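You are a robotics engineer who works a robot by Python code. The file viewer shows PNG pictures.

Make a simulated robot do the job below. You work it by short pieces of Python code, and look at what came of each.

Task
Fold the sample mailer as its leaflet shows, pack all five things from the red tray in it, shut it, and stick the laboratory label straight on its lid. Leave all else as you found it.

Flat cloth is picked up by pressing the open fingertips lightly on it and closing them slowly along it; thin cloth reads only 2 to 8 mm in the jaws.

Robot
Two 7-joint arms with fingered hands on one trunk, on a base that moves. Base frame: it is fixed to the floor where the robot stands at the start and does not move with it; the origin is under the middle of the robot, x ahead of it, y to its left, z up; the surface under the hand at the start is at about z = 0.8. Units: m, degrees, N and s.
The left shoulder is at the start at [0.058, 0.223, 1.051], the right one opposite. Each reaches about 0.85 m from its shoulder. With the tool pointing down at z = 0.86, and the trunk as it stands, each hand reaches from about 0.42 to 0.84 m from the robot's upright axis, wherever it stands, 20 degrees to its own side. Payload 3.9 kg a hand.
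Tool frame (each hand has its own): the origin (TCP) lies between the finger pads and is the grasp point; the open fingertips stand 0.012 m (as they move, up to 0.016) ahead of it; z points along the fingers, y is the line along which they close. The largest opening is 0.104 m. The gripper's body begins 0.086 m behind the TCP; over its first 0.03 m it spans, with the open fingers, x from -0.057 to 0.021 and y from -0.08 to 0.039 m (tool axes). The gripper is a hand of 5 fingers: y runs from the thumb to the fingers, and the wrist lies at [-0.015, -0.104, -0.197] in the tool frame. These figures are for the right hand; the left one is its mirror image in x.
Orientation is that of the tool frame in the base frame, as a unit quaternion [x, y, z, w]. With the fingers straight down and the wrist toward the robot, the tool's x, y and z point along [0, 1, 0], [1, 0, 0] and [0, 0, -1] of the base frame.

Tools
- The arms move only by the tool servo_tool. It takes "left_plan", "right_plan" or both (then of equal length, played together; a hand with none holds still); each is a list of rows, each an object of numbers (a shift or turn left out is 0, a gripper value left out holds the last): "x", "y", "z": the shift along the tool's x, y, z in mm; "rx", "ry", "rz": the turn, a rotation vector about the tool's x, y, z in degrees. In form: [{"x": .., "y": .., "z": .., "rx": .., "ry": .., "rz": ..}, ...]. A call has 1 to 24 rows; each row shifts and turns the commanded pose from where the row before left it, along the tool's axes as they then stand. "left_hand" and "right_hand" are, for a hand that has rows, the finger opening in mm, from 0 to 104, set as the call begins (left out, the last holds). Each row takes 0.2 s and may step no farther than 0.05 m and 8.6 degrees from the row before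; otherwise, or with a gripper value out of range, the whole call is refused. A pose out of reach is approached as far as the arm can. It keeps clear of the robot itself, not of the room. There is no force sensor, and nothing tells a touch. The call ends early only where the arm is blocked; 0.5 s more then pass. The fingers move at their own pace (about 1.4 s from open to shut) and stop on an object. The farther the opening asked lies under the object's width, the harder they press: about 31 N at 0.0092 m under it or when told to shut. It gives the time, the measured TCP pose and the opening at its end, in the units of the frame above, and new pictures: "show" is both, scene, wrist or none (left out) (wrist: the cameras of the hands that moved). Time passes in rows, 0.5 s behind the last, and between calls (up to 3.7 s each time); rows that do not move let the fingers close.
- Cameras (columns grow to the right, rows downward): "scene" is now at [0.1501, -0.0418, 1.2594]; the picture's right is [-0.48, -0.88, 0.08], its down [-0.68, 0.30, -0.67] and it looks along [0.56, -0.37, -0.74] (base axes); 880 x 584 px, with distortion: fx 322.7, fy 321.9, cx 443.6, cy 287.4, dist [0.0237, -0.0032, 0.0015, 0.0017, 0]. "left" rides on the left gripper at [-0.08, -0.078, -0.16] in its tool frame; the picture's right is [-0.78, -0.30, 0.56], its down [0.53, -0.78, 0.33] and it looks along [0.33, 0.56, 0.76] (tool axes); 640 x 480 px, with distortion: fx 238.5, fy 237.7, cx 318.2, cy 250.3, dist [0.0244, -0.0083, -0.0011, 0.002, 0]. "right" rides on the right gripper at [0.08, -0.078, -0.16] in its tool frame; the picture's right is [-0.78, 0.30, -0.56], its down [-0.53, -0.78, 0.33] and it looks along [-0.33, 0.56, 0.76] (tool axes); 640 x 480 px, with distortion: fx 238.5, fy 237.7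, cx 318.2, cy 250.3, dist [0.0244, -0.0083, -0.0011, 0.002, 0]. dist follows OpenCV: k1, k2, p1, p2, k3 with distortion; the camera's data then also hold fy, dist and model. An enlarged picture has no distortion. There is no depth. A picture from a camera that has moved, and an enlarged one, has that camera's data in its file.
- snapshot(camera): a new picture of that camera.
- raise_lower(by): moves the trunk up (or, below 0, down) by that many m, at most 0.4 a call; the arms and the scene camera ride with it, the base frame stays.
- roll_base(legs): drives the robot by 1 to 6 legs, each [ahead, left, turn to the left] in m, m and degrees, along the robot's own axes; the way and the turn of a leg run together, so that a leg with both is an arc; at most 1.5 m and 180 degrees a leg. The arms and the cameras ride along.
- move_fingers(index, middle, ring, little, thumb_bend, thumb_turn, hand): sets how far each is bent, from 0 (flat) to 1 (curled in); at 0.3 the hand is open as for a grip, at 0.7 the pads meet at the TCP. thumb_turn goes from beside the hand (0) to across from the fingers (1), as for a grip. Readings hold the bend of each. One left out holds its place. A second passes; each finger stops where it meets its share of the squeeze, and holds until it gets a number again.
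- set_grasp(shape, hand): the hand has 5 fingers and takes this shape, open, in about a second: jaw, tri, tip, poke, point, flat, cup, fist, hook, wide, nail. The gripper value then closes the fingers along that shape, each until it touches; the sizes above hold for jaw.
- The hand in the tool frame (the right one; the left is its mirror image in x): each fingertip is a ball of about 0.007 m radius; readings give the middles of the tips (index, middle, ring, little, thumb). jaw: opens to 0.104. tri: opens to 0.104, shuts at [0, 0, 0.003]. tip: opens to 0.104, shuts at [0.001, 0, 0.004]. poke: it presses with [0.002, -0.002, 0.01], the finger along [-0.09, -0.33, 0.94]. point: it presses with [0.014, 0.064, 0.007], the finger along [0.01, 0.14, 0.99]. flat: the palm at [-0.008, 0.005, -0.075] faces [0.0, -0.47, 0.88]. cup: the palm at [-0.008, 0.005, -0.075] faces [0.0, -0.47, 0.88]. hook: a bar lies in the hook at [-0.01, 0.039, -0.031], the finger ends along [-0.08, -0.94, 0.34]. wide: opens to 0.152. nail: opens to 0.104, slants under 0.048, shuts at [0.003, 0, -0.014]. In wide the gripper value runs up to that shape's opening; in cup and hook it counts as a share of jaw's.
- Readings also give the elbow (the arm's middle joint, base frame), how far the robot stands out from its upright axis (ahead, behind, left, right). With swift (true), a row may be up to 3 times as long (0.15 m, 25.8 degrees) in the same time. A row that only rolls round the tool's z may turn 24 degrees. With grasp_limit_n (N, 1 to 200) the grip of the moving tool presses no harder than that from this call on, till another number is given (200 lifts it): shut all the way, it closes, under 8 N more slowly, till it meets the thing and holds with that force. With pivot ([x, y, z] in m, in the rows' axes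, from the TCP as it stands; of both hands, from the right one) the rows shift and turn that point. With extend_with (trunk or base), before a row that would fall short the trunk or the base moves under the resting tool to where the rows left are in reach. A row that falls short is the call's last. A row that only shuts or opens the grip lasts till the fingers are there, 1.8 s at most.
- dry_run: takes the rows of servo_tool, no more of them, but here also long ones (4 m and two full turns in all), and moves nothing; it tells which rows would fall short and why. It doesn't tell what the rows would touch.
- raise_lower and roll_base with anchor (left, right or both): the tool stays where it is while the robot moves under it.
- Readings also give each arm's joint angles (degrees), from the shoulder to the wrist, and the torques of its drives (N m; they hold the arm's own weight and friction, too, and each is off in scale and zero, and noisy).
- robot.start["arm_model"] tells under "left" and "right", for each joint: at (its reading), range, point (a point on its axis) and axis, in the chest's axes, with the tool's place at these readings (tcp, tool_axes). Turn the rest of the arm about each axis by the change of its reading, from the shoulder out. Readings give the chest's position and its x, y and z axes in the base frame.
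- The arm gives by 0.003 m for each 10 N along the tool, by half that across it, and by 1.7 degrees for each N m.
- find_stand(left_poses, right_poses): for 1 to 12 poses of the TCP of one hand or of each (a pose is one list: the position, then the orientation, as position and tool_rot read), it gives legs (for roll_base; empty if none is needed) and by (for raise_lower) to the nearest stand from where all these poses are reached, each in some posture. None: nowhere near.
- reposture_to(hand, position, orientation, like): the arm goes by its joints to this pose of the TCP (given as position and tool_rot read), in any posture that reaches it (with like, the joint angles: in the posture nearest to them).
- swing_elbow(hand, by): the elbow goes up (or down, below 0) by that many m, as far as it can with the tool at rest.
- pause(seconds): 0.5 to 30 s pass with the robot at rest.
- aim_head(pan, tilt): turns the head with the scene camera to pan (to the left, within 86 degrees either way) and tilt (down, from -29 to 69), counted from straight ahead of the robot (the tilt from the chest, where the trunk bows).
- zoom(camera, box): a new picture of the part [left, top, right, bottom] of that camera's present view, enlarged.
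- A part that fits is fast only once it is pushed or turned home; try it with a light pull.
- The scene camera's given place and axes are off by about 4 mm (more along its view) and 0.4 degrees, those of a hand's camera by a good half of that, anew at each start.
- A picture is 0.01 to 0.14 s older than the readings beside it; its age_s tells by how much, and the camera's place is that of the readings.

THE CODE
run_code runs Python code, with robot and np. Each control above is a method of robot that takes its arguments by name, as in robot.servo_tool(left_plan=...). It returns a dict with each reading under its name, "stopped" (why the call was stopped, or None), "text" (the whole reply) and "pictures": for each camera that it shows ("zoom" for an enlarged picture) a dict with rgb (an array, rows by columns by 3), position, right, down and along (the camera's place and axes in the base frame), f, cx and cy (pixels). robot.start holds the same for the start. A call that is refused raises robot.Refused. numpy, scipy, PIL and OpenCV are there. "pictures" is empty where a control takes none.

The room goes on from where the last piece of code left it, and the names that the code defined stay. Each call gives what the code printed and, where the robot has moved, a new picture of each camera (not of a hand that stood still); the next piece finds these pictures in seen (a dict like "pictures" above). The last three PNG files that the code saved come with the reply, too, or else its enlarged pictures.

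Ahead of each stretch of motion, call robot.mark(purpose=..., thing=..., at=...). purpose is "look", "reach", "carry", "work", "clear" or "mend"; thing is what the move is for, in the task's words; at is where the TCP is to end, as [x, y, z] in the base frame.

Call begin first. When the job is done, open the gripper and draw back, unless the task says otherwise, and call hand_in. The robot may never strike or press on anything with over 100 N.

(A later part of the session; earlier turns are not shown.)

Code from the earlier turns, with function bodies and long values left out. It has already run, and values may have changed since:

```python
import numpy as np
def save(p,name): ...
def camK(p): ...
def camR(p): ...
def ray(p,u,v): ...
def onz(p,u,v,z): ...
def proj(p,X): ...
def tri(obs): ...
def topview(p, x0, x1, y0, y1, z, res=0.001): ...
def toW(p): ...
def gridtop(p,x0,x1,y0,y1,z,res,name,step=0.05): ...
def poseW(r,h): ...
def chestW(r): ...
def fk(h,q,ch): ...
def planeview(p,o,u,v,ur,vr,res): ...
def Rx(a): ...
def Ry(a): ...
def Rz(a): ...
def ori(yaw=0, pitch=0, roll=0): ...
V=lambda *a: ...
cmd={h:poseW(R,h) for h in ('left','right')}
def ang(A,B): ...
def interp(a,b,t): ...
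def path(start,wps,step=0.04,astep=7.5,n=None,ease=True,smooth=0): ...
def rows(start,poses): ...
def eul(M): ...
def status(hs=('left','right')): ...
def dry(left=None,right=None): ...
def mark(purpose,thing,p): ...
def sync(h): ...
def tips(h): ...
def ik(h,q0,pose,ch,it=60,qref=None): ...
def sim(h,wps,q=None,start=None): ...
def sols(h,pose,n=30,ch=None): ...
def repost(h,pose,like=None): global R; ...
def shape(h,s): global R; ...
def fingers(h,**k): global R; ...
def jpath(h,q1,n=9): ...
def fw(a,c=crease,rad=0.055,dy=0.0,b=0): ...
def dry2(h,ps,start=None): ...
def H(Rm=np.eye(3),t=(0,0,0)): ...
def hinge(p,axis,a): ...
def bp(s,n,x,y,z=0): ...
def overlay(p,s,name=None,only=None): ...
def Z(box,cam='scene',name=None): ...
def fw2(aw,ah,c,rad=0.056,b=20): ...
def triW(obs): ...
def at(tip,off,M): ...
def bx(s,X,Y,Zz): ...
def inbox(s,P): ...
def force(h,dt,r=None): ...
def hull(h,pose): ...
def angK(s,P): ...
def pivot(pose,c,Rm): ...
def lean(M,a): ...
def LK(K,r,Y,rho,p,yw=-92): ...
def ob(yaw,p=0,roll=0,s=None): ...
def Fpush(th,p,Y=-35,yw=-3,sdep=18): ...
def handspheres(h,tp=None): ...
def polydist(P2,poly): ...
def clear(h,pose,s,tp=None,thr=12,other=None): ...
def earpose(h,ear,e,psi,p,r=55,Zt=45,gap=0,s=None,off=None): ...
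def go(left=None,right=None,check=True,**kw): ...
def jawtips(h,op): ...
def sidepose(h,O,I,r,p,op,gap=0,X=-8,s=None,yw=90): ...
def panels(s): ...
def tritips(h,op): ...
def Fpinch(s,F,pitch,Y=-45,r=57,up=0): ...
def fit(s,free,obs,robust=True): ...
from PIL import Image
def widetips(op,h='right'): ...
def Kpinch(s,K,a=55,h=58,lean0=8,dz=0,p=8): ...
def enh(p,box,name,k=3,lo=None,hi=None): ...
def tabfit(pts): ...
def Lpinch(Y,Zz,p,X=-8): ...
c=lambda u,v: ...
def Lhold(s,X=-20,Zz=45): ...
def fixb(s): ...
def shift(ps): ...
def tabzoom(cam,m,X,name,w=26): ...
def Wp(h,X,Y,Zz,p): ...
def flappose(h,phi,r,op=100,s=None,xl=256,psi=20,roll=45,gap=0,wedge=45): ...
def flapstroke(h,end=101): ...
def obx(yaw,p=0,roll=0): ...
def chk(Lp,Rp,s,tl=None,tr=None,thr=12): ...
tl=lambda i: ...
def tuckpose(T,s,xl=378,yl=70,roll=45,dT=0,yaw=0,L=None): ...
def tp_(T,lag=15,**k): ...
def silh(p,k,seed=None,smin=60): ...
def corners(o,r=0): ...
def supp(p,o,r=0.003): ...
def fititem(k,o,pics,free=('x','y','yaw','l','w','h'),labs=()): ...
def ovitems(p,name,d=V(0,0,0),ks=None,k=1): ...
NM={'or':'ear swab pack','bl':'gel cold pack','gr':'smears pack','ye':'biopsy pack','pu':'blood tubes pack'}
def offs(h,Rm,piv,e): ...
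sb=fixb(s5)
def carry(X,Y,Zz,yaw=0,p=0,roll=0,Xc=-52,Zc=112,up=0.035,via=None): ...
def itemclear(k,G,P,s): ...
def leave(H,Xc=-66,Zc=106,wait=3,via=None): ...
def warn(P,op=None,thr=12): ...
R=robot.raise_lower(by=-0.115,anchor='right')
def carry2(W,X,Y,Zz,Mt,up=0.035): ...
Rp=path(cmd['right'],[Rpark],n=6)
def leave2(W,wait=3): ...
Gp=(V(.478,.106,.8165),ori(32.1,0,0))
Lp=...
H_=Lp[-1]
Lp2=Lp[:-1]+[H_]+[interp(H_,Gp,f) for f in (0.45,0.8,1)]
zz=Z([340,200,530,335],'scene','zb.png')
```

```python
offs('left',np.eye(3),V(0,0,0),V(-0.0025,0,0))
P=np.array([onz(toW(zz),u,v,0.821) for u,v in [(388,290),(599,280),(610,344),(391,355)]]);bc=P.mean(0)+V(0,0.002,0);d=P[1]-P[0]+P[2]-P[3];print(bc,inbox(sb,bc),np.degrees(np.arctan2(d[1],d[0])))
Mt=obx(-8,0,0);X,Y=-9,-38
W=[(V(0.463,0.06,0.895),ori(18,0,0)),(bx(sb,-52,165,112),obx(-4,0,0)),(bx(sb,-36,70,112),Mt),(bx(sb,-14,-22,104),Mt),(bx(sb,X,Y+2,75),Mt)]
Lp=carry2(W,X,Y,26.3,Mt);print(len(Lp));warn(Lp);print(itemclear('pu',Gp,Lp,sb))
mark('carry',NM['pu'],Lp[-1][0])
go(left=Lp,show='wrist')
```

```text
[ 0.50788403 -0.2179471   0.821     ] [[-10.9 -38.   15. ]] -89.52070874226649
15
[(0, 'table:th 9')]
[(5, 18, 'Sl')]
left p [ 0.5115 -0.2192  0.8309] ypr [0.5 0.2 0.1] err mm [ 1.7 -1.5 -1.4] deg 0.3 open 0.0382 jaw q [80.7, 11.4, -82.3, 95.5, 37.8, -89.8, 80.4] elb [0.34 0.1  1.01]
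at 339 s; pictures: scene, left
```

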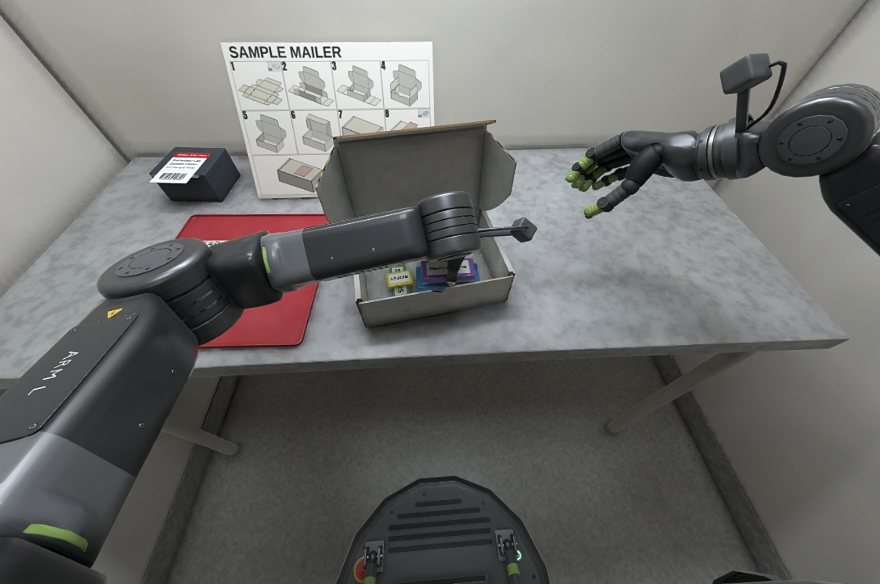

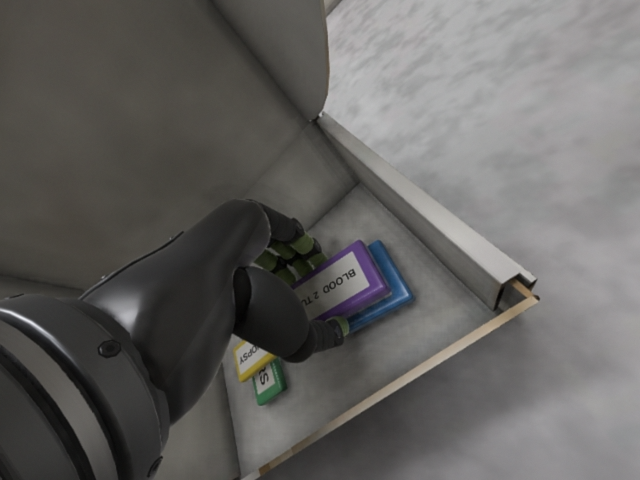

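```python
offs('left',np.eye(3),V(0,0,0),V(0.001,-0.0007,-0.0007))
Go=(V(.616,.227,.8160),ori(-2,0,0))
Lp=leave2([(bx(sb,-34,60,108),obx(-8,0,0)),(bx(sb,-46,185,106),obx(-9,0,0)),(V(0.50,0.10,0.905),ori(-2,0,0)),(V(0.595,0.21,0.875),ori(-2,0,0)),(Go[0]+V(0,0,0.032),Go[1])]);print(len(Lp));warn(Lp+[Go],54)
mark('reach',NM['or'],Go[0])
go(left=Lp,lh=54,show='both')
zo=Z([270,220,450,400],'left','zo.png')
zz=Z([340,200,530,335],'scene','zb.png')
```

```text
21
[(10, 'fl:mid 11'), (21, 'table:mid 1')]
left p [0.6142 0.2301 0.846 ] ypr [-1.9  0.1  0.1] err mm [-1.8  3.1 -2. ] deg 0.1 open 0.054 jaw q [77.4, 57.4, -67.7, 76.1, 68.4, -57.0, 16.7] elb [0.21 0.31 1.03]
at 345 s; pictures: scene, left, zo.png, zb.png
```

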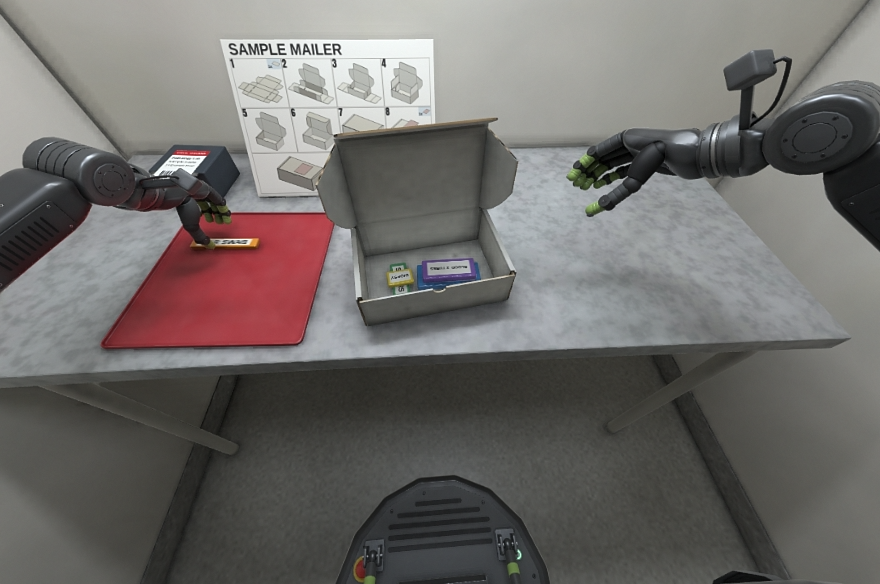

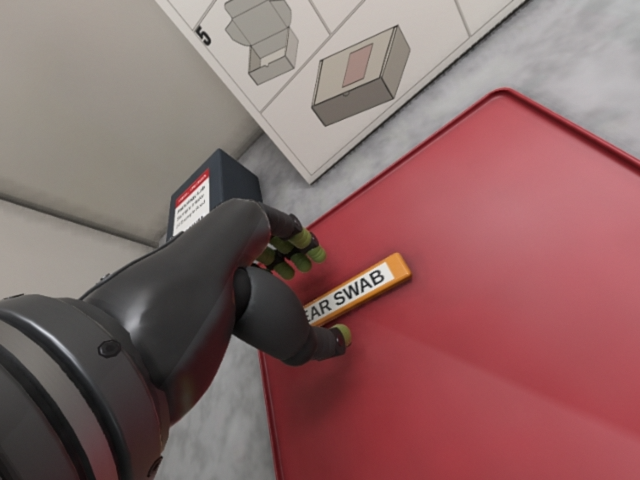

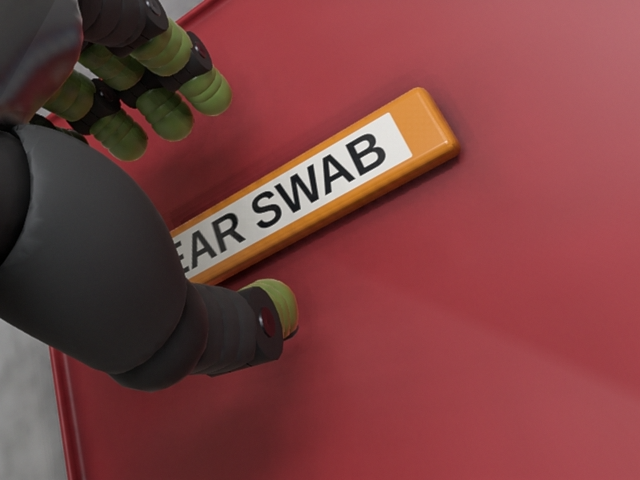

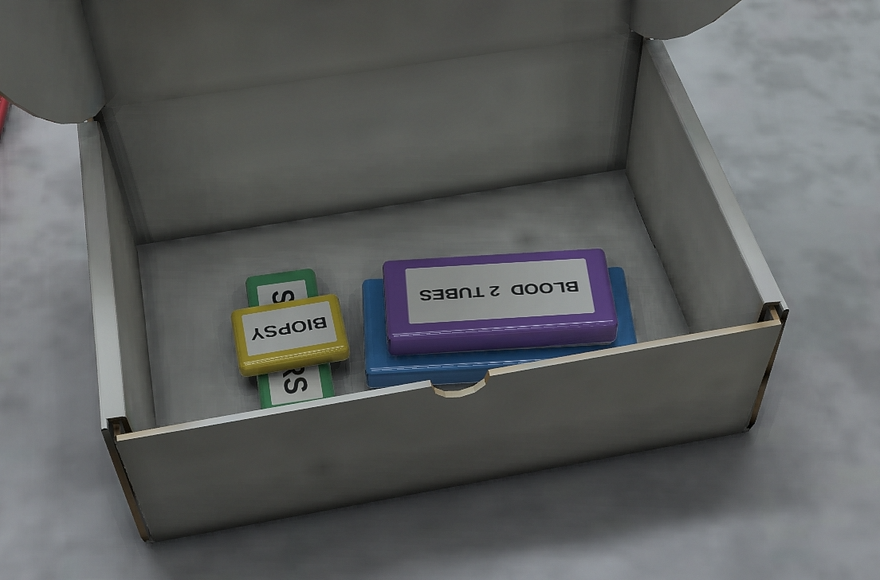

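```python
zleaf=Z([290,10,440,135],'left','zleaf.png');zlab2=Z([155,140,255,240],'left');pL7=seen['left']
a=np.array([onz(toW(zo),u,v,0.8165) for u,v in [(389,112),(413,157),(186,279)]]);d=a[1]-a[2];d/=np.linalg.norm(d);oc=(a[0]+a[1])/2-d*0.0515;print(a,oc,np.degrees(np.arctan2(d[1],d[0])))
Go=(V(oc[0]+0.001,oc[1]-0.004,.8168),ori(-2,0,0))
go(left=[(interp(cmd['left'],Go,f)) for f in (0.3,0.65,0.9,1)],lh=42)
go(left=[Go]*5,lh=11,grasp_limit_n=15,show='wrist')
print(np.round(tips('left'),4))
```

```text
[[0.62242668 0.17840107 0.8165    ]
 [0.60556543 0.17929938 0.8165    ]
 [0.61029105 0.26931364 0.8165    ]] [0.61669601 0.2302794  0.8165    ] -93.00519284902101
left p [0.6164 0.2285 0.8171] ypr [-1.9  0.1  0.1] err mm [-1.3  2.2  0.3] deg 0.1 open 0.0419 jaw q [74.4, 56.3, -68.0, 74.7, 67.0, -53.6, 17.1] elb [0.21 0.31 1.02]
left p [0.6164 0.2283 0.8171] ypr [-1.9  0.1  0.1] err mm [-1.3  2.   0.3] deg 0.1 open 0.0192 jaw q [74.4, 56.3, -68.0, 74.8, 67.0, -53.6, 17.2] elb [0.21 0.31 1.02]
[[0.6332 0.2213 0.8132]
 [0.6328 0.2386 0.8129]
 [0.6312 0.2554 0.8178]
 [0.6315 0.2701 0.8291]
 [0.5991 0.2282 0.8151]]
at 349 s; pictures: scene, left, zleaf.png
```

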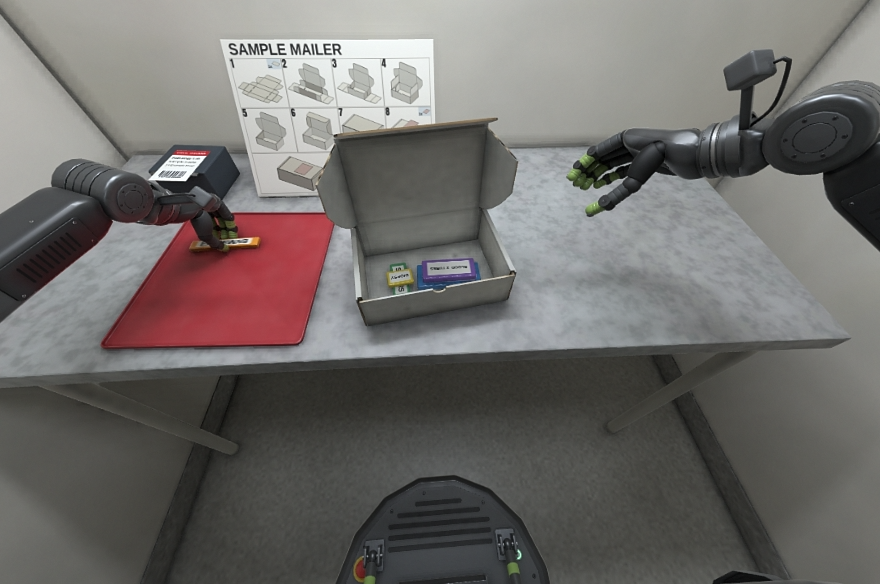

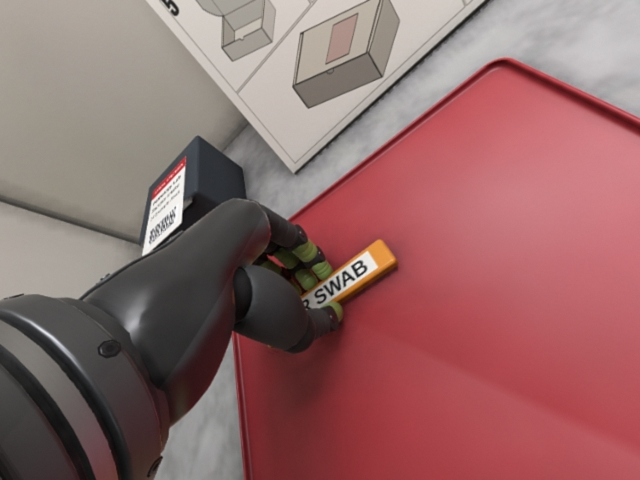

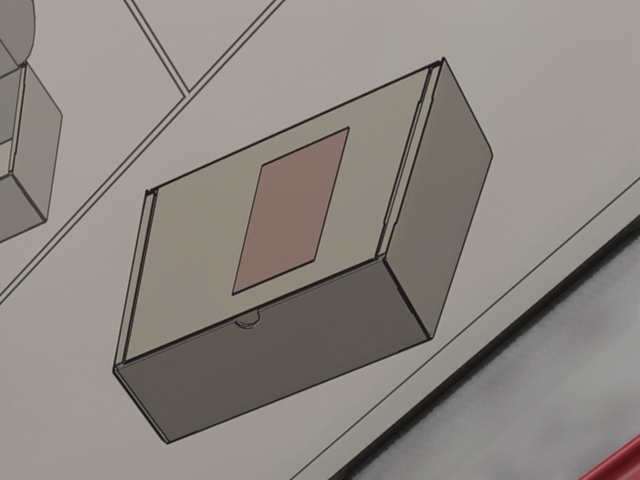

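```python
P=np.array([onz(toW(zz),u,v,0.836) for u,v in [(405,267),(585,259),(594,312),(409,324)]]);pc=P.mean(0)+V(0,0.002,0);print(pc,inbox(sb,pc))
Mt=obx(-8,0,0);X,Y=-8.5,-36
W=[(V(0.52,0.12,0.90),ori(-2,0,0)),(bx(sb,-48,175,113),Mt),(bx(sb,-36,70,113),Mt),(bx(sb,-14,-18,106),Mt),(bx(sb,X,Y+2,82),Mt)]
Lp=carry2(W,X,Y,42.5,Mt);print(len(Lp));warn(Lp);print(itemclear('or',Go,Lp,sb))
mark('carry',NM['or'],Lp[-1][0])
go(left=Lp,show='both')
```

```text
[ 0.51028782 -0.21785909  0.836     ] [[ -8.5 -38.2  30. ]]
19
[(0, 'table:mid 9')]
[]
left p [ 0.5092 -0.2123  0.8478] ypr [0.2 0.2 0. ] err mm [-0.8  3.4 -0.7] deg 0.2 open 0.0193 jaw q [82.2, 12.5, -81.2, 97.4, 39.8, -91.3, 79.9] elb [0.34 0.1  1.01]
at 353 s; pictures: scene, left
```

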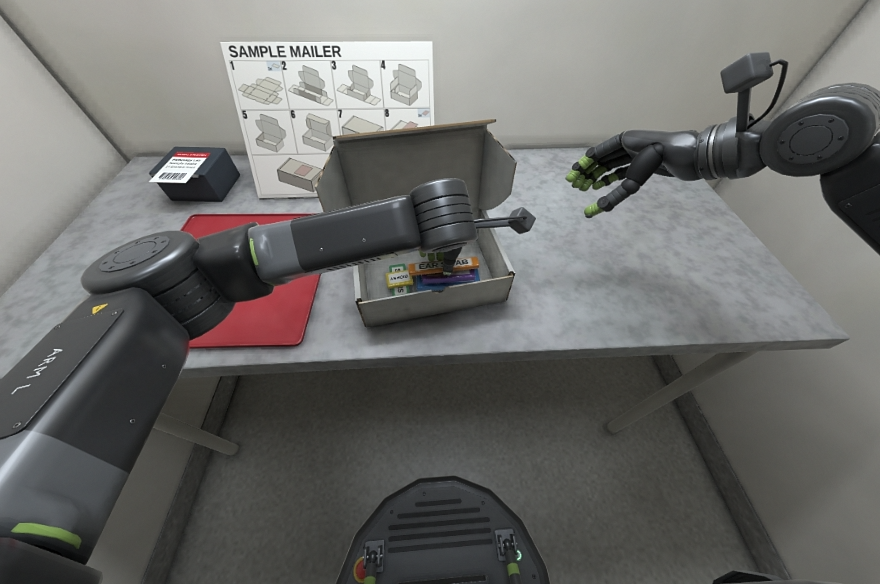

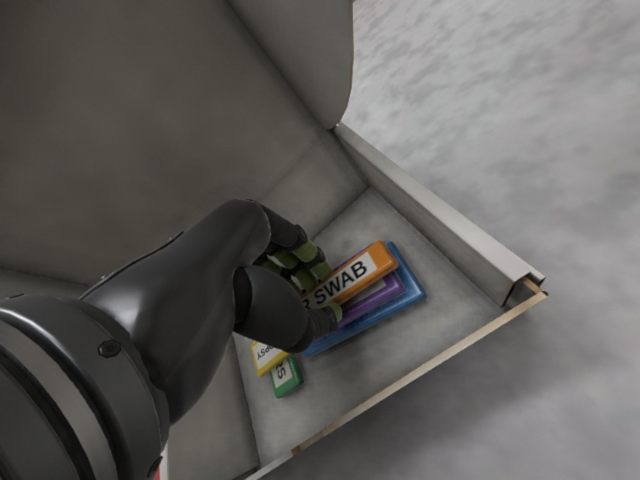

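```python
offs('left',np.eye(3),V(0,0,0),V(-0.001,0.002,-0.0004))
offs('right',np.eye(3),V(0,0,0),V(0,0.001,-0.0035))
OP=66
def hold(h,phi,L,s=None,u=118,d=45,gap=0,yaw=-5,roll=45,pitch=0):
    s=s or sb;n='l' if h=='left' else 'r';m=1 if h=='left' else -1
    t=dict(s,L=L);t['f'+n]=phi;A=panels(t)['f'+n][0]
    c=(A@V(163+u,m*(117.5+d),-(8.2+gap),1))[:3]/1000
    return at(c,jawtips(h,OP)[0],Rz(s['yaw'])@ori(m*yaw,pitch,-m*roll)),t
for h in ('left','right'):
    seq=[hold(h,64,0,gap=16),hold(h,64,0),hold(h,80,0),hold(h,97,0),hold(h,97,20),hold(h,97,40),hold(h,97,56)]
    for ps,t in seq: print(inbox(sb,ps[0])[0],clear(h,ps,t,jawtips(h,OP),thr=15))
    sim(h,([(bx(sb,-50,170,130),obx(-8,0,-15))] if h=='left' else [])+[p for p,t in seq])
def backstop(gap=1,Y=102,Zz=48,yaw=-28,roll=45):
    return at(bx(sb,82.5+1.7+1+7+gap,Y,Zz),jawtips('left',OP)[0],obx(yaw,0,-roll))
t=dict(sb,L=56,fl=89,fr=89);ps=backstop();print(inbox(sb,ps[0]),clear('left',ps,t,jawtips('left',OP),thr=20));sim('left',[hold('left',97,56)[0],ps])
def tuckpush(T,L,s=None,d=52,gap=0,Y=-10,yaw=15,pitch=30):
    s=s or sb;t=dict(s,L=L,T=T,fl=89,fr=89);A=panels(t)['T'][0]
    c=(A@V(322.5+d,Y,-(8.2+gap),1))[:3]/1000
    return at(c,jawtips('right',OP)[4],Rz(s['yaw'])@ori(yaw,pitch,0)),t
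seq=[tuckpush(63,56,gap=15),tuckpush(63,56),tuckpush(82,56),tuckpush(100,57),tuckpush(100,63),tuckpush(99,69)]
for ps,t in seq: print(inbox(sb,ps[0])[0],clear('right',ps,t,jawtips('right',OP),thr=20,other=backstop()))
sim('right',[hold('right',97,56)[0]]+[p for p,t in seq])
```

```text
[ 20.8 170.8 197. ] 
[ 13.8 156.5 197.3] fl:idx 0
[  7.8 145.3 197.6] fl:idx 0
[  5.  132.  197.8] fl:idx 0
[-33.3 131.8 176.4] fl:idx 0
[-62.1 131.6 143.2] fl:idx 0
[-75.8 131.3 110.7] eFl:mid 15, Ol:mid 11, Sl:mid 11, Il:mid 13, fl:idx 0
[ 0.439 -0.018  0.936] [  0.4  -0.  -15. ] q [ 81  58 -64 130  61 -79  74] err 0 0 elb [0.21 0.31 1.05] wr [0.33 0.05 1.12]
[ 0.509 -0.007  1.003] [  3.4   0.  -45. ] q [ 75  64 -55 114  81 -52  67] err 0 0 elb [0.18 0.33 1.04] wr [0.4  0.14 1.13]
[ 0.504 -0.022  1.003] [  3.4   0.  -45. ] q [ 75  63 -56 116  78 -53  70] err 0 0 elb [0.19 0.33 1.04] wr [0.39 0.12 1.13]
[ 0.5   -0.034  1.004] [  3.4   0.  -45. ] q [ 76  61 -56 117  76 -54  73] err 0 0 elb [0.19 0.32 1.04] wr [0.39 0.11 1.13]
[ 0.499 -0.047  1.004] [  3.4   0.  -45. ] q [ 76  60 -56 118  73 -55  76] err 0 0 elb [0.2  0.32 1.04] wr [0.39 0.1  1.13]
[ 0.461 -0.053  0.982] [  3.4   0.  -45. ] q [ 72  64 -57 126  68 -53  82] err 0 0 elb [0.18 0.33 1.03] wr [0.35 0.09 1.11]
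[ 0.432 -0.058  0.949] [  3.4   0.  -45. ] q [ 67  67 -58 133  60 -49  88] err 0 0 elb [0.16 0.34 1.03] wr [0.32 0.09 1.08]
[ 0.419 -0.06   0.917] [  3.4   0.  -45. ] q [ 61  68 -60 135  52 -46  91] err 0 0 elb [0.15 0.34 1.02] wr [0.31 0.08 1.05]
[  20.8 -167.4  199.7] 
[  13.8 -153.   199.9] fr:idx 0
[   7.8 -141.8  200. ] fr:idx 0
[   5.  -128.5  199.9] fr:idx 0
[ -33.3 -128.7  178.5] fr:idx 0
[ -62.1 -129.   145.3] fr:idx 0
[ -75.8 -129.3  112.8] eFr:mid 15, Or:mid 11, Sr:mid 11, Ir:mid 14, fr:idx 0
[ 0.558 -0.341  1.006] [13.4  0.  45. ] q [ 72  49 -45  91  95 -64  34] err 0 0 elb [ 0.25 -0.64  1.01] wr [ 0.49 -0.51  1.13]
[ 0.549 -0.328  1.006] [13.4  0.  45. ] q [ 72  49 -45  94  94 -63  37] err 0 0 elb [ 0.25 -0.64  1.01] wr [ 0.48 -0.5   1.13]
[ 0.542 -0.318  1.006] [13.4  0.  45. ] q [ 72  49 -46  97  93 -63  40] err 0 0 elb [ 0.25 -0.64  1.01] wr [ 0.47 -0.49  1.13]
[ 0.537 -0.305  1.006] [13.4  0.  45. ] q [ 72  49 -46  98  91 -62  43] err 0 0 elb [ 0.25 -0.64  1.01] wr [ 0.47 -0.48  1.13]
[ 0.499 -0.311  0.985] [13.4  0.  45. ] q [ 66  55 -45 108  91 -58  45] err 0 0 elb [ 0.22 -0.66  1.  ] wr [ 0.43 -0.48  1.11]
[ 0.471 -0.316  0.951] [13.4  0.  45. ] q [ 60  60 -45 114  89 -53  46] err 0 0 elb [ 0.19 -0.68  0.99] wr [ 0.4  -0.49  1.08]
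[ 0.457 -0.318  0.919] [13.4  0.  45. ] q [ 54  62 -46 116  88 -48  44] err 0 0 elb [ 0.17 -0.69  0.99] wr [ 0.39 -0.49  1.05]
[[ 61.5 126.5  46.2]] K:idx 1, L:idx 15, eKl:th 10, Ol:th 7, Il:th 13, fl:idx 17
[ 0.419 -0.06   0.917] [  3.4   0.  -45. ] q [ 60  68 -59 135  52 -46  91] err 0 0 elb [0.15 0.34 1.02] wr [0.31 0.08 1.05]
[ 0.555 -0.045  0.852] [-19.6  -0.  -45. ] q [ 66  47 -62  84 106 -47  13] err 0 0 elb [0.24 0.27 0.98] wr [0.51 0.13 0.98]
[-67.9   0.2 194.5] T:th 15
[-6.110e+01  1.000e-01  1.811e+02] T:th -0
[-53.1  -0.  165.7] L:idx 12, T:th -0
[-4.210e+01 -1.000e-01  1.515e+02] L:idx 9, T:th 0
[-46.2  -0.3 134.5] L:idx 6, T:th -0
[-49.4  -0.4 117.5] F:th 8, L:idx 1, T:th 0
[ 0.457 -0.318  0.919] [13.4  0.  45. ] q [ 55  63 -47 116  88 -47  44] err 0 0 elb [ 0.17 -0.69  0.99] wr [ 0.39 -0.49  1.05]
[ 0.446 -0.188  1.   ] [23.4 30.   0. ] q [ 79  32 -65 136  26 -88  66] err 0 0 elb [ 0.31 -0.56  1.01] wr [ 0.28 -0.28  1.12]
[ 0.453 -0.188  0.987] [23.4 30.   0. ] q [ 78  32 -67 135  23 -85  66] err 0 0 elb [ 0.31 -0.56  1.  ] wr [ 0.29 -0.28  1.11]
[ 0.461 -0.187  0.972] [23.4 30.   0. ] q [ 76  33 -69 133  21 -83  66] err 0 0 elb [ 0.31 -0.56  0.99] wr [ 0.29 -0.28  1.09]
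[ 0.471 -0.185  0.957] [23.4 30.   0. ] q [ 74  33 -70 131  19 -80  66] err 0 0 elb [ 0.3  -0.56  0.99] wr [ 0.3  -0.27  1.08]
[ 0.467 -0.186  0.94 ] [23.4 30.   0. ] q [ 72  34 -71 132  15 -79  66] err 0 0 elb [ 0.3  -0.57  0.98] wr [ 0.3  -0.27  1.06]
[ 0.464 -0.186  0.923] [23.4 30.   0. ] q [ 70  34 -73 132  12 -78  67] err 0 0 elb [ 0.29 -0.57  0.97] wr [ 0.3  -0.28  1.04]
at 353 s; pictures: none, as the robot has not moved
```

```python
PL=hold('left',64,0,gap=16)[0];PR=hold('right',64,0,gap=16)[0]
Lp=leave2([(bx(sb,-34,60,118),obx(-8,0,-5)),(bx(sb,-52,165,150),obx(-7,0,-28)),(bx(sb,-15,192,185),obx(-5,0,-43)),PL],wait=2);print(len(Lp));warn(Lp,66)
Rp=[cmd['right']]*10+path(cmd['right'],[PR],n=8)
print([(i,c) for i,c in enumerate([clear('right',ps,sb,other=Lp[min(i,len(Lp)-1)]) for i,ps in enumerate(Rp)]) if c])
```

```text
14
[(8, 'fl:ring 8')]
[]
at 353 s; pictures: none, as the robot has not moved
```

```python
Lp=leave2([(bx(sb,-44,60,118),obx(-8,0,-5)),(bx(sb,-62,165,150),obx(-7,0,-28)),(bx(sb,-18,194,185),obx(-5,0,-43)),PL],wait=3);print(len(Lp));warn(Lp,66)
Rp=[cmd['right']]*(len(Lp)-7)+path(cmd['right'],[PR],n=7)
mark('reach','lid side flaps of the mailer',PL[0])
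go(left=Lp,right=Rp,lh=OP,rh=OP,show='both')
zz=Z([280,90,560,340],'scene','zb.png')
```

```text
16
[]
left p [ 0.5129 -0.0078  1.0004] ypr [  3.4   0.2 -44.7] err mm [ 4.1 -1.  -2.6] deg 0.3 open 0.0643 jaw q [70.4, 61.2, -49.2, 113.4, 78.2, -55.4, 66.4] elb [0.19 0.33 1.03]
right p [ 0.5587 -0.3434  1.0041] ypr [12.7 -0.5 44.8] err mm [ 0.5 -2.1 -1.6] deg 0.5 open 0.0667 wide q [72.0, 49.4, -44.1, 90.5, 95.4, -64.9, 33.9] elb [ 0.25 -0.64  1.01]
at 359 s; pictures: scene, right, left, zb.png
```

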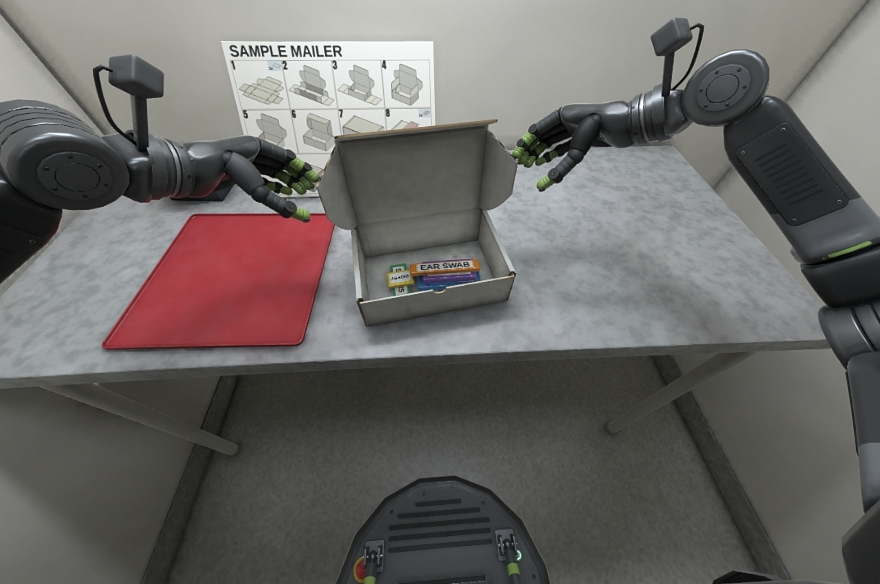

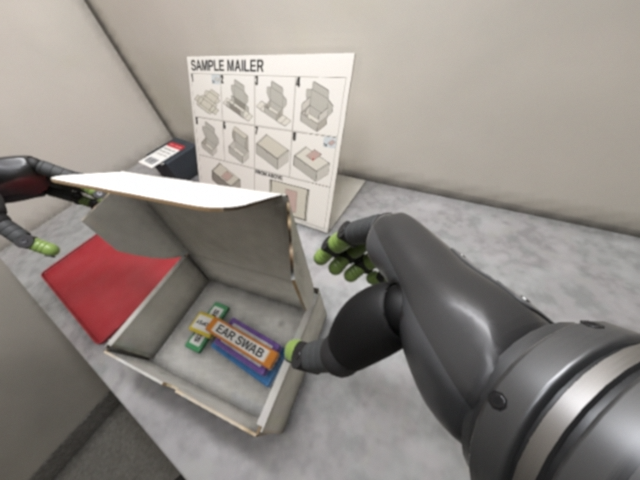

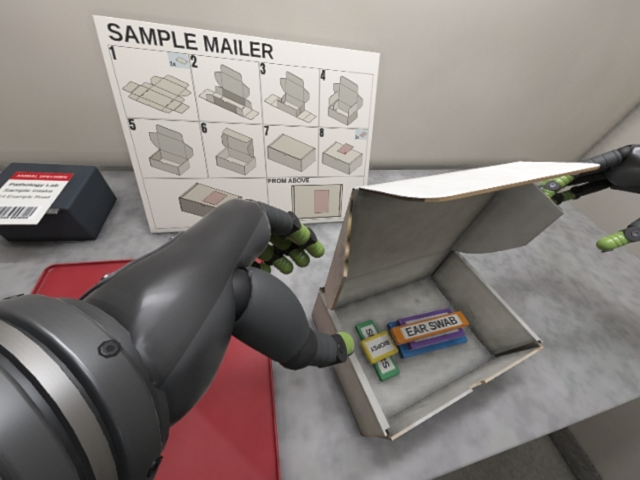

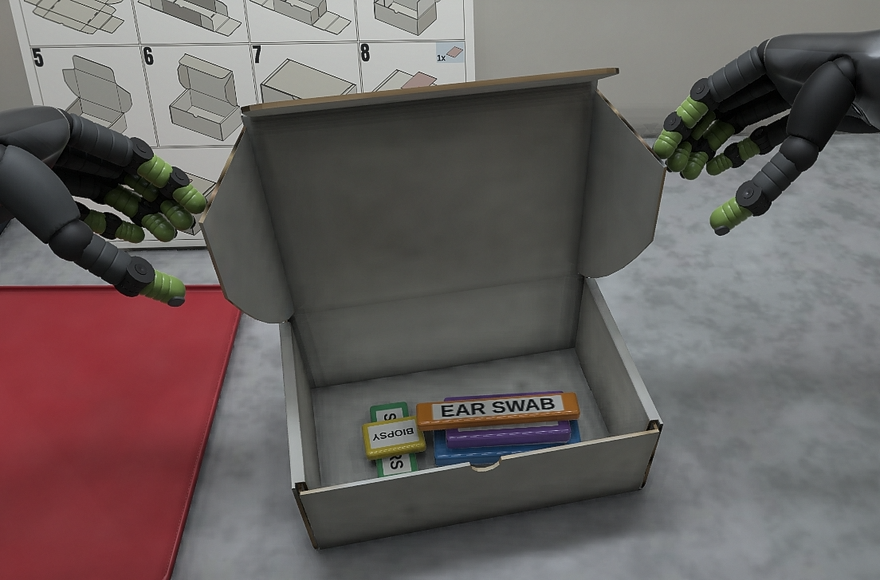

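```python
pL=seen['left'];pRr=seen['right']
zfa=Z([262,168,362,232],'left','zfa.png');zlC=Z([0,150,125,245],'left')
zl_=Z([300,150,600,450],'left');zr_=Z([60,150,360,450],'right')
a=overlay(zl_,sb,only=['F','K','L','T','fl','fr','Sl','Sr','Ol','Or']);b=overlay(zr_,sb,only=['F','K','L','T','fl','fr','Sl','Sr','Ol','Or'])
Image.fromarray(np.hstack([np.array(a),np.array(b)])).save('ov.png')
Image.fromarray(np.hstack([zl_['rgb'],zr_['rgb']])).save('raw.png');print(zl_['rgb'].shape)
```

```text
(480, 640, 3)
at 359 s; pictures: zfa.png, ov.png, raw.png
```

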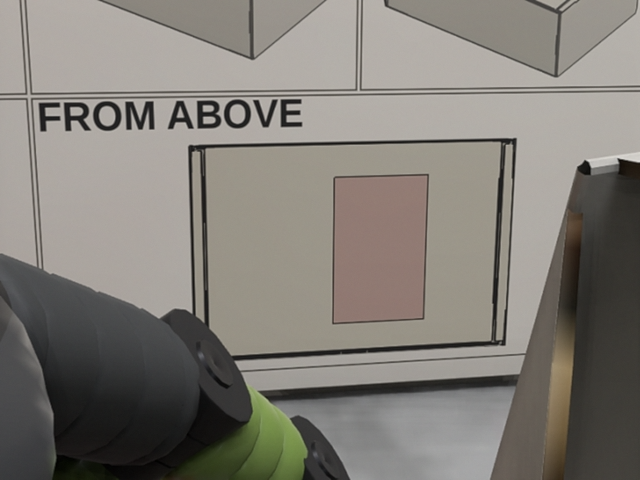

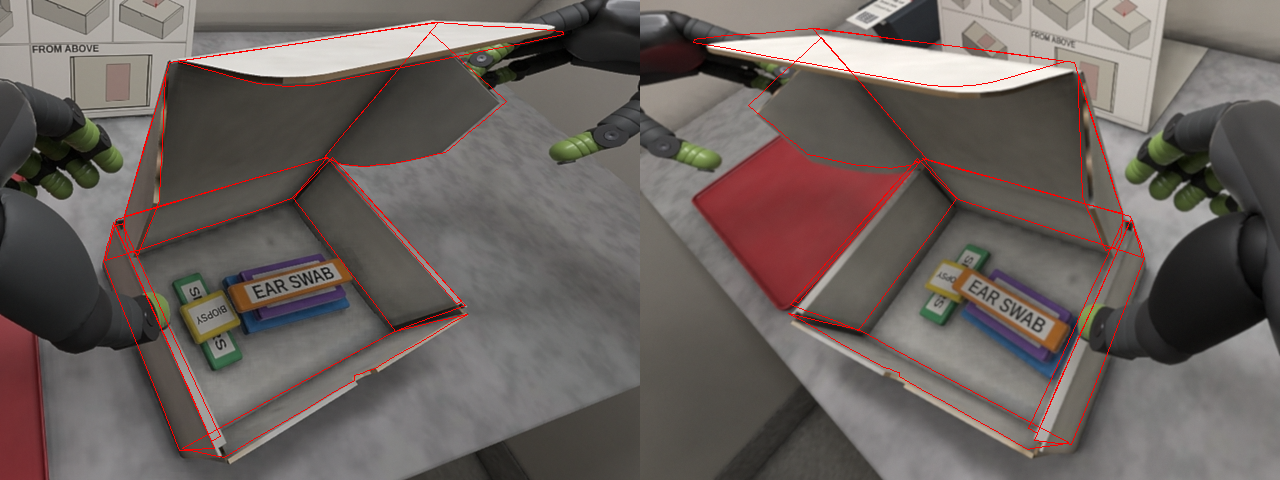

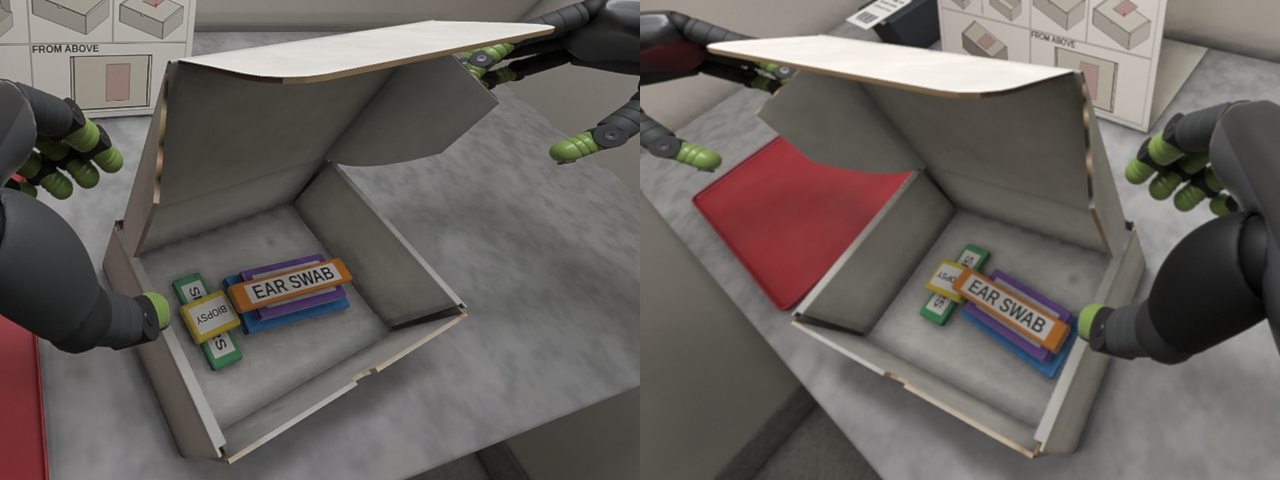

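```python
obs=[(zl_,'F',-162.5,125,229,463),(zl_,'F',-162.5,-125,467,313),(zl_,'L',322.5,117.5,171,62),(zl_,'fl',292.7,188.7,157,203),(zl_,'fr',292.7,-188.7,498,102),(zl_,'fr',234.7,-188.7,440,151),(zl_,'K',162.5,-117.5,328,162),(zl_,'Ol',82.7,209.2,117,221),(zl_,'T',399,95,305,80),(zl_,'T',399,-95,548,29),
(zr_,'F',-162.5,-125,393,457),(zr_,'F',-162.5,125,153,321),(zr_,'L',322.5,-117.5,442,71),(zr_,'fr',292.7,-188.7,452,207),(zr_,'fl',292.7,188.7,117,114),(zr_,'fl',234.7,188.7,177,162),(zr_,'K',162.5,117.5,281,169),(zr_,'Or',82.7,-209.2,494,221),(zr_,'T',399,-95,322,95)]
s6=fit(dict(sb,rol=0),['x','y','z','yaw','F','K','L','T','fl','fr'],obs)
s6s=fit(dict(s6),['x','y','z','yaw','F','K','L','fl','fr'],[(zz,'F',-162.5,125,300,493),(zz,'F',-162.5,-125,659,430),(zz,'F',-82.5,125,317,548),(zz,'F',-82.5,-125,641,488),(zz,'L',322.5,117.5,243,115),(zz,'L',322.5,-117.5,597,90),(zz,'fl',292.7,188.7,201,222),(zz,'fr',292.7,-188.7,665,166),(zz,'fl',234.7,188.7,224,295),(zz,'fr',234.7,-188.7,654,240),(zz,'K',162.5,117.5,291,319),(zz,'K',162.5,-117.5,583,275)])
for h,n in (('left','fl'),('right','fr')):
    A=panels(s6)[n][0];print(h,np.round(np.linalg.inv(A)@np.append(tips(h)[0]*1000,1),1),R[h+'_fingertips'][0])
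```

```text
{'x': 0.5151, 'y': -0.1806, 'z': 0.7998, 'yaw': 8.8, 'pit': 0, 'F': 81.7, 'K': 90.6, 'L': -4.5, 'Ol': 89.1, 'Or': 90, 'rol': 0, 'eKl': 90, 'fl': 62.0, 'eFr': 90, 'eKr': 90, 'eFl': 90, 'Il': 180, 'dl': 0, 'Ir': 180, 'fr': 65.8, 'T': 61.5} res [[-1, 0], [-3, 6], [-1, 6], [1, -3], [0, 2], [0, 4], [-7, 1], [-2, 3], [10, 0], [2, 5], [1, 0], [0, 1], [4, -1], [1, -7], [0, -7], [-5, -5], [9, -3], [2, 0], [-11, -10]]
{'x': 0.5133, 'y': -0.1846, 'z': 0.8063, 'yaw': 9.3, 'pit': 0, 'F': 86.0, 'K': 89.0, 'L': -1.9, 'Ol': 89.1, 'Or': 90, 'rol': 0, 'eKl': 90, 'fl': 62.2, 'eFr': 90, 'eKr': 90, 'eFl': 90, 'Il': 180, 'dl': 0, 'Ir': 180, 'fr': 66.4, 'T': 61.5} res [[0, 0], [0, 0], [3, 0], [-3, 1], [-1, 2], [2, -11], [-2, -2], [1, -2], [2, 3], [-2, 1], [3, -2], [-4, 1]]
left [282.7 161.6 -25.8   1. ] [-0.0054, 0.0396, 0.0038]
right [ 286.5 -163.5  -23.     1. ] [0.0065, 0.0401, 0.0039]
at 359 s; pictures: none, as the robot has not moved
```

```python
sb=dict(s6,x=0.514,y=-0.180,z=0.8055,yaw=9.0,F=84.5,K=89,L=-2.5,fl=62,fr=66,T=62)
offs('left',np.eye(3),V(0,0,0),V(0.003,-0.0005,-0.002));offs('right',np.eye(3),V(0,0,0),V(0.0005,-0.0015,-0.001))
seqL=[(64,-2.5,8),(64,-2.5,0),(75,-2.5,0),(86,-2,0),(95,-1,0),(99,2,0),(99,7,0),(99,13,0),(99,18,0),(99,21,0)]
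Lp=[hold('left',a,b,gap=g)[0] for a,b,g in seqL];Rp=[hold('right',a,b,gap=g)[0] for a,b,g in seqL]
mark('work','lid of the mailer',hold('left',99,56)[0][0])
go(left=Lp,right=Rp,show='both')
zz=Z([280,90,560,340],'scene','zb.png')
```

```text
left p [ 0.4531 -0.0596  0.9813] ypr [  4.1   0.  -45.3] err mm [-3.  -0.8  1.8] deg 0.4 open 0.0647 jaw q [67.2, 61.5, -51.5, 128.3, 64.6, -56.0, 84.6] elb [0.18 0.33 1.02]
right p [ 0.4957 -0.3134  0.9803] ypr [13.5 -0.6 44.9] err mm [-0.7 -0.3  0.8] deg 0.4 open 0.0667 wide q [64.8, 55.1, -44.0, 107.4, 91.3, -59.0, 43.9] elb [ 0.21 -0.66  1.  ]
at 361 s; pictures: scene, right, left, zb.png
```

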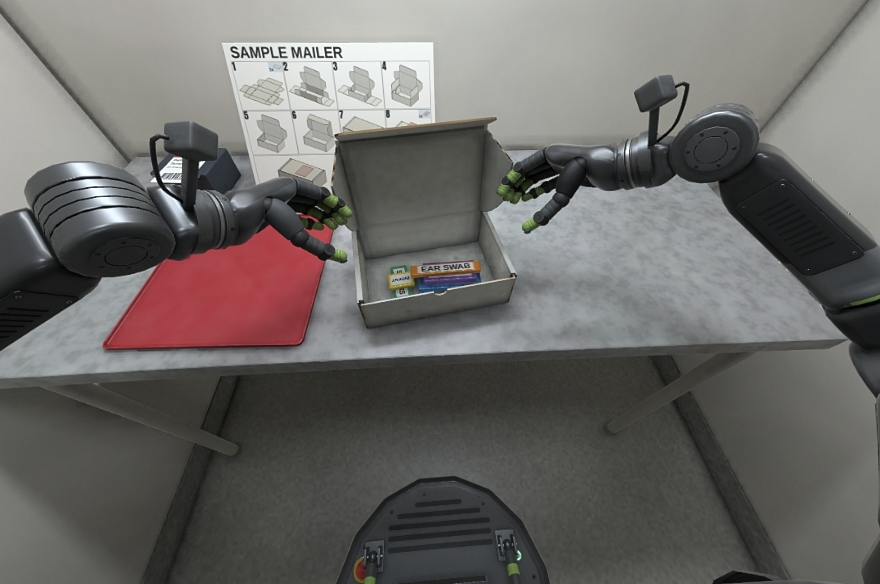

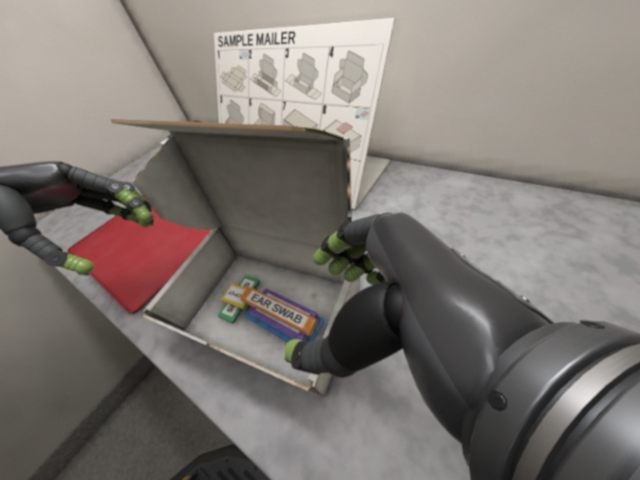

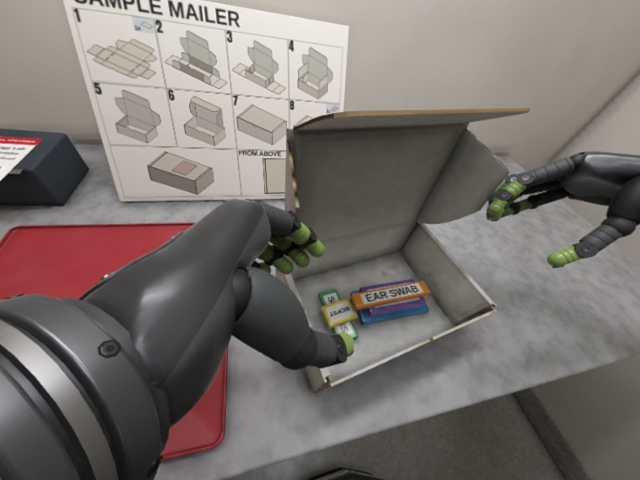

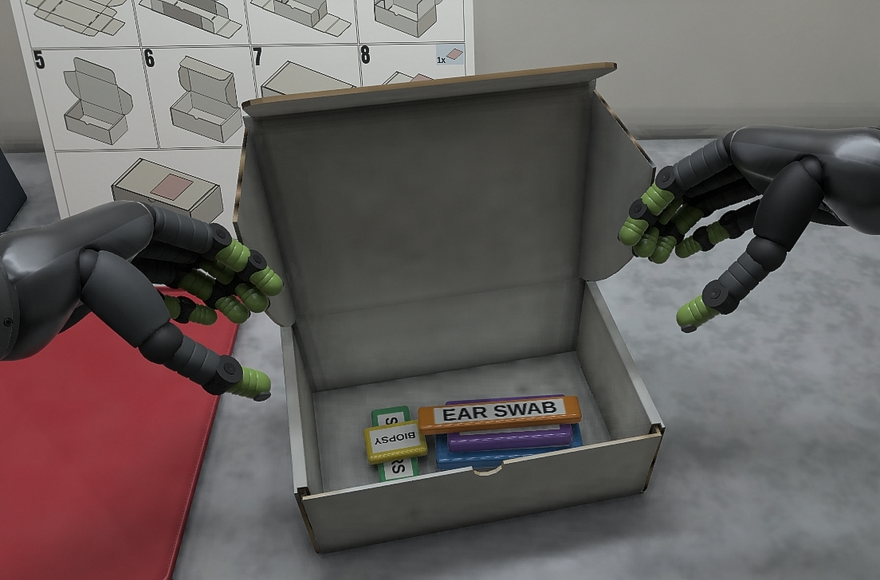

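```python
pL=seen['left'];pRr=seen['right']
z1=Z([335,205,385,250],'scene');z2=Z([460,190,510,235],'scene');z3=Z([385,190,465,260],'left');z4=Z([180,195,260,265],'right')
im=Image.new('RGB',(1280,900))
for i,z in enumerate((z1,z2,z3,z4)): im.paste(Image.fromarray(z['rgb']).resize((640,450)),((i%2)*640,(i//2)*450))
im.save('roots.png')
s7=fit(dict(s6s),['x','y','yaw','K','L','fl','fr'],[(zz,'F',-162.5,125,303,497),(zz,'F',-162.5,-125,661,433),(zz,'F',-82.5,125,318,552),(zz,'F',-82.5,-125,643,491),(zz,'L',322.5,117.5,245,117),(zz,'L',322.5,-117.5,596,88),(zz,'fl',292.7,188.7,234,222),(zz,'fr',292.7,-188.7,655,170),(zz,'K',162.5,117.5,293,322),(zz,'K',162.5,-117.5,585,278)])
overlay(zz,s7,'ov.png',only=['F','K','L','T','fl','fr','Sl','Sr'])
for h in ('left','right'): print(h,inbox(fixb(s7),tips(h)).tolist(),R[h+'_bend'])
```

```text
{'x': 0.5106, 'y': -0.1861, 'z': 0.8063, 'yaw': 9.4, 'pit': 0, 'F': 86.0, 'K': 89.5, 'L': -3.7, 'Ol': 89.1, 'Or': 90, 'rol': 0, 'eKl': 90, 'fl': 78.7, 'eFr': 90, 'eKr': 90, 'eFl': 90, 'Il': 180, 'dl': 0, 'Ir': 180, 'fr': 75.0, 'T': 61.5} res [[-1, 0], [0, 0], [5, 0], [-3, 1], [-1, 2], [3, -7], [0, 0], [0, -1], [3, -1], [-4, 2]]
left [[2.0, 119.1, 176.5], [3.1, 130.4, 164.7], [5.4, 143.8, 156.3], [9.4, 163.0, 155.4], [-78.2, 130.9, 172.8]] [0.45, 0.45, 0.44, 0.45, 0.46, 1.0]
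right [[3.1, -117.6, 175.8], [3.9, -130.2, 163.1], [4.8, -142.7, 154.3], [8.2, -163.6, 152.6], [-77.4, -129.5, 172.3]] [0.45, 0.45, 0.45, 0.45, 0.44, 0.99]
at 361 s; pictures: roots.png, ov.png
```

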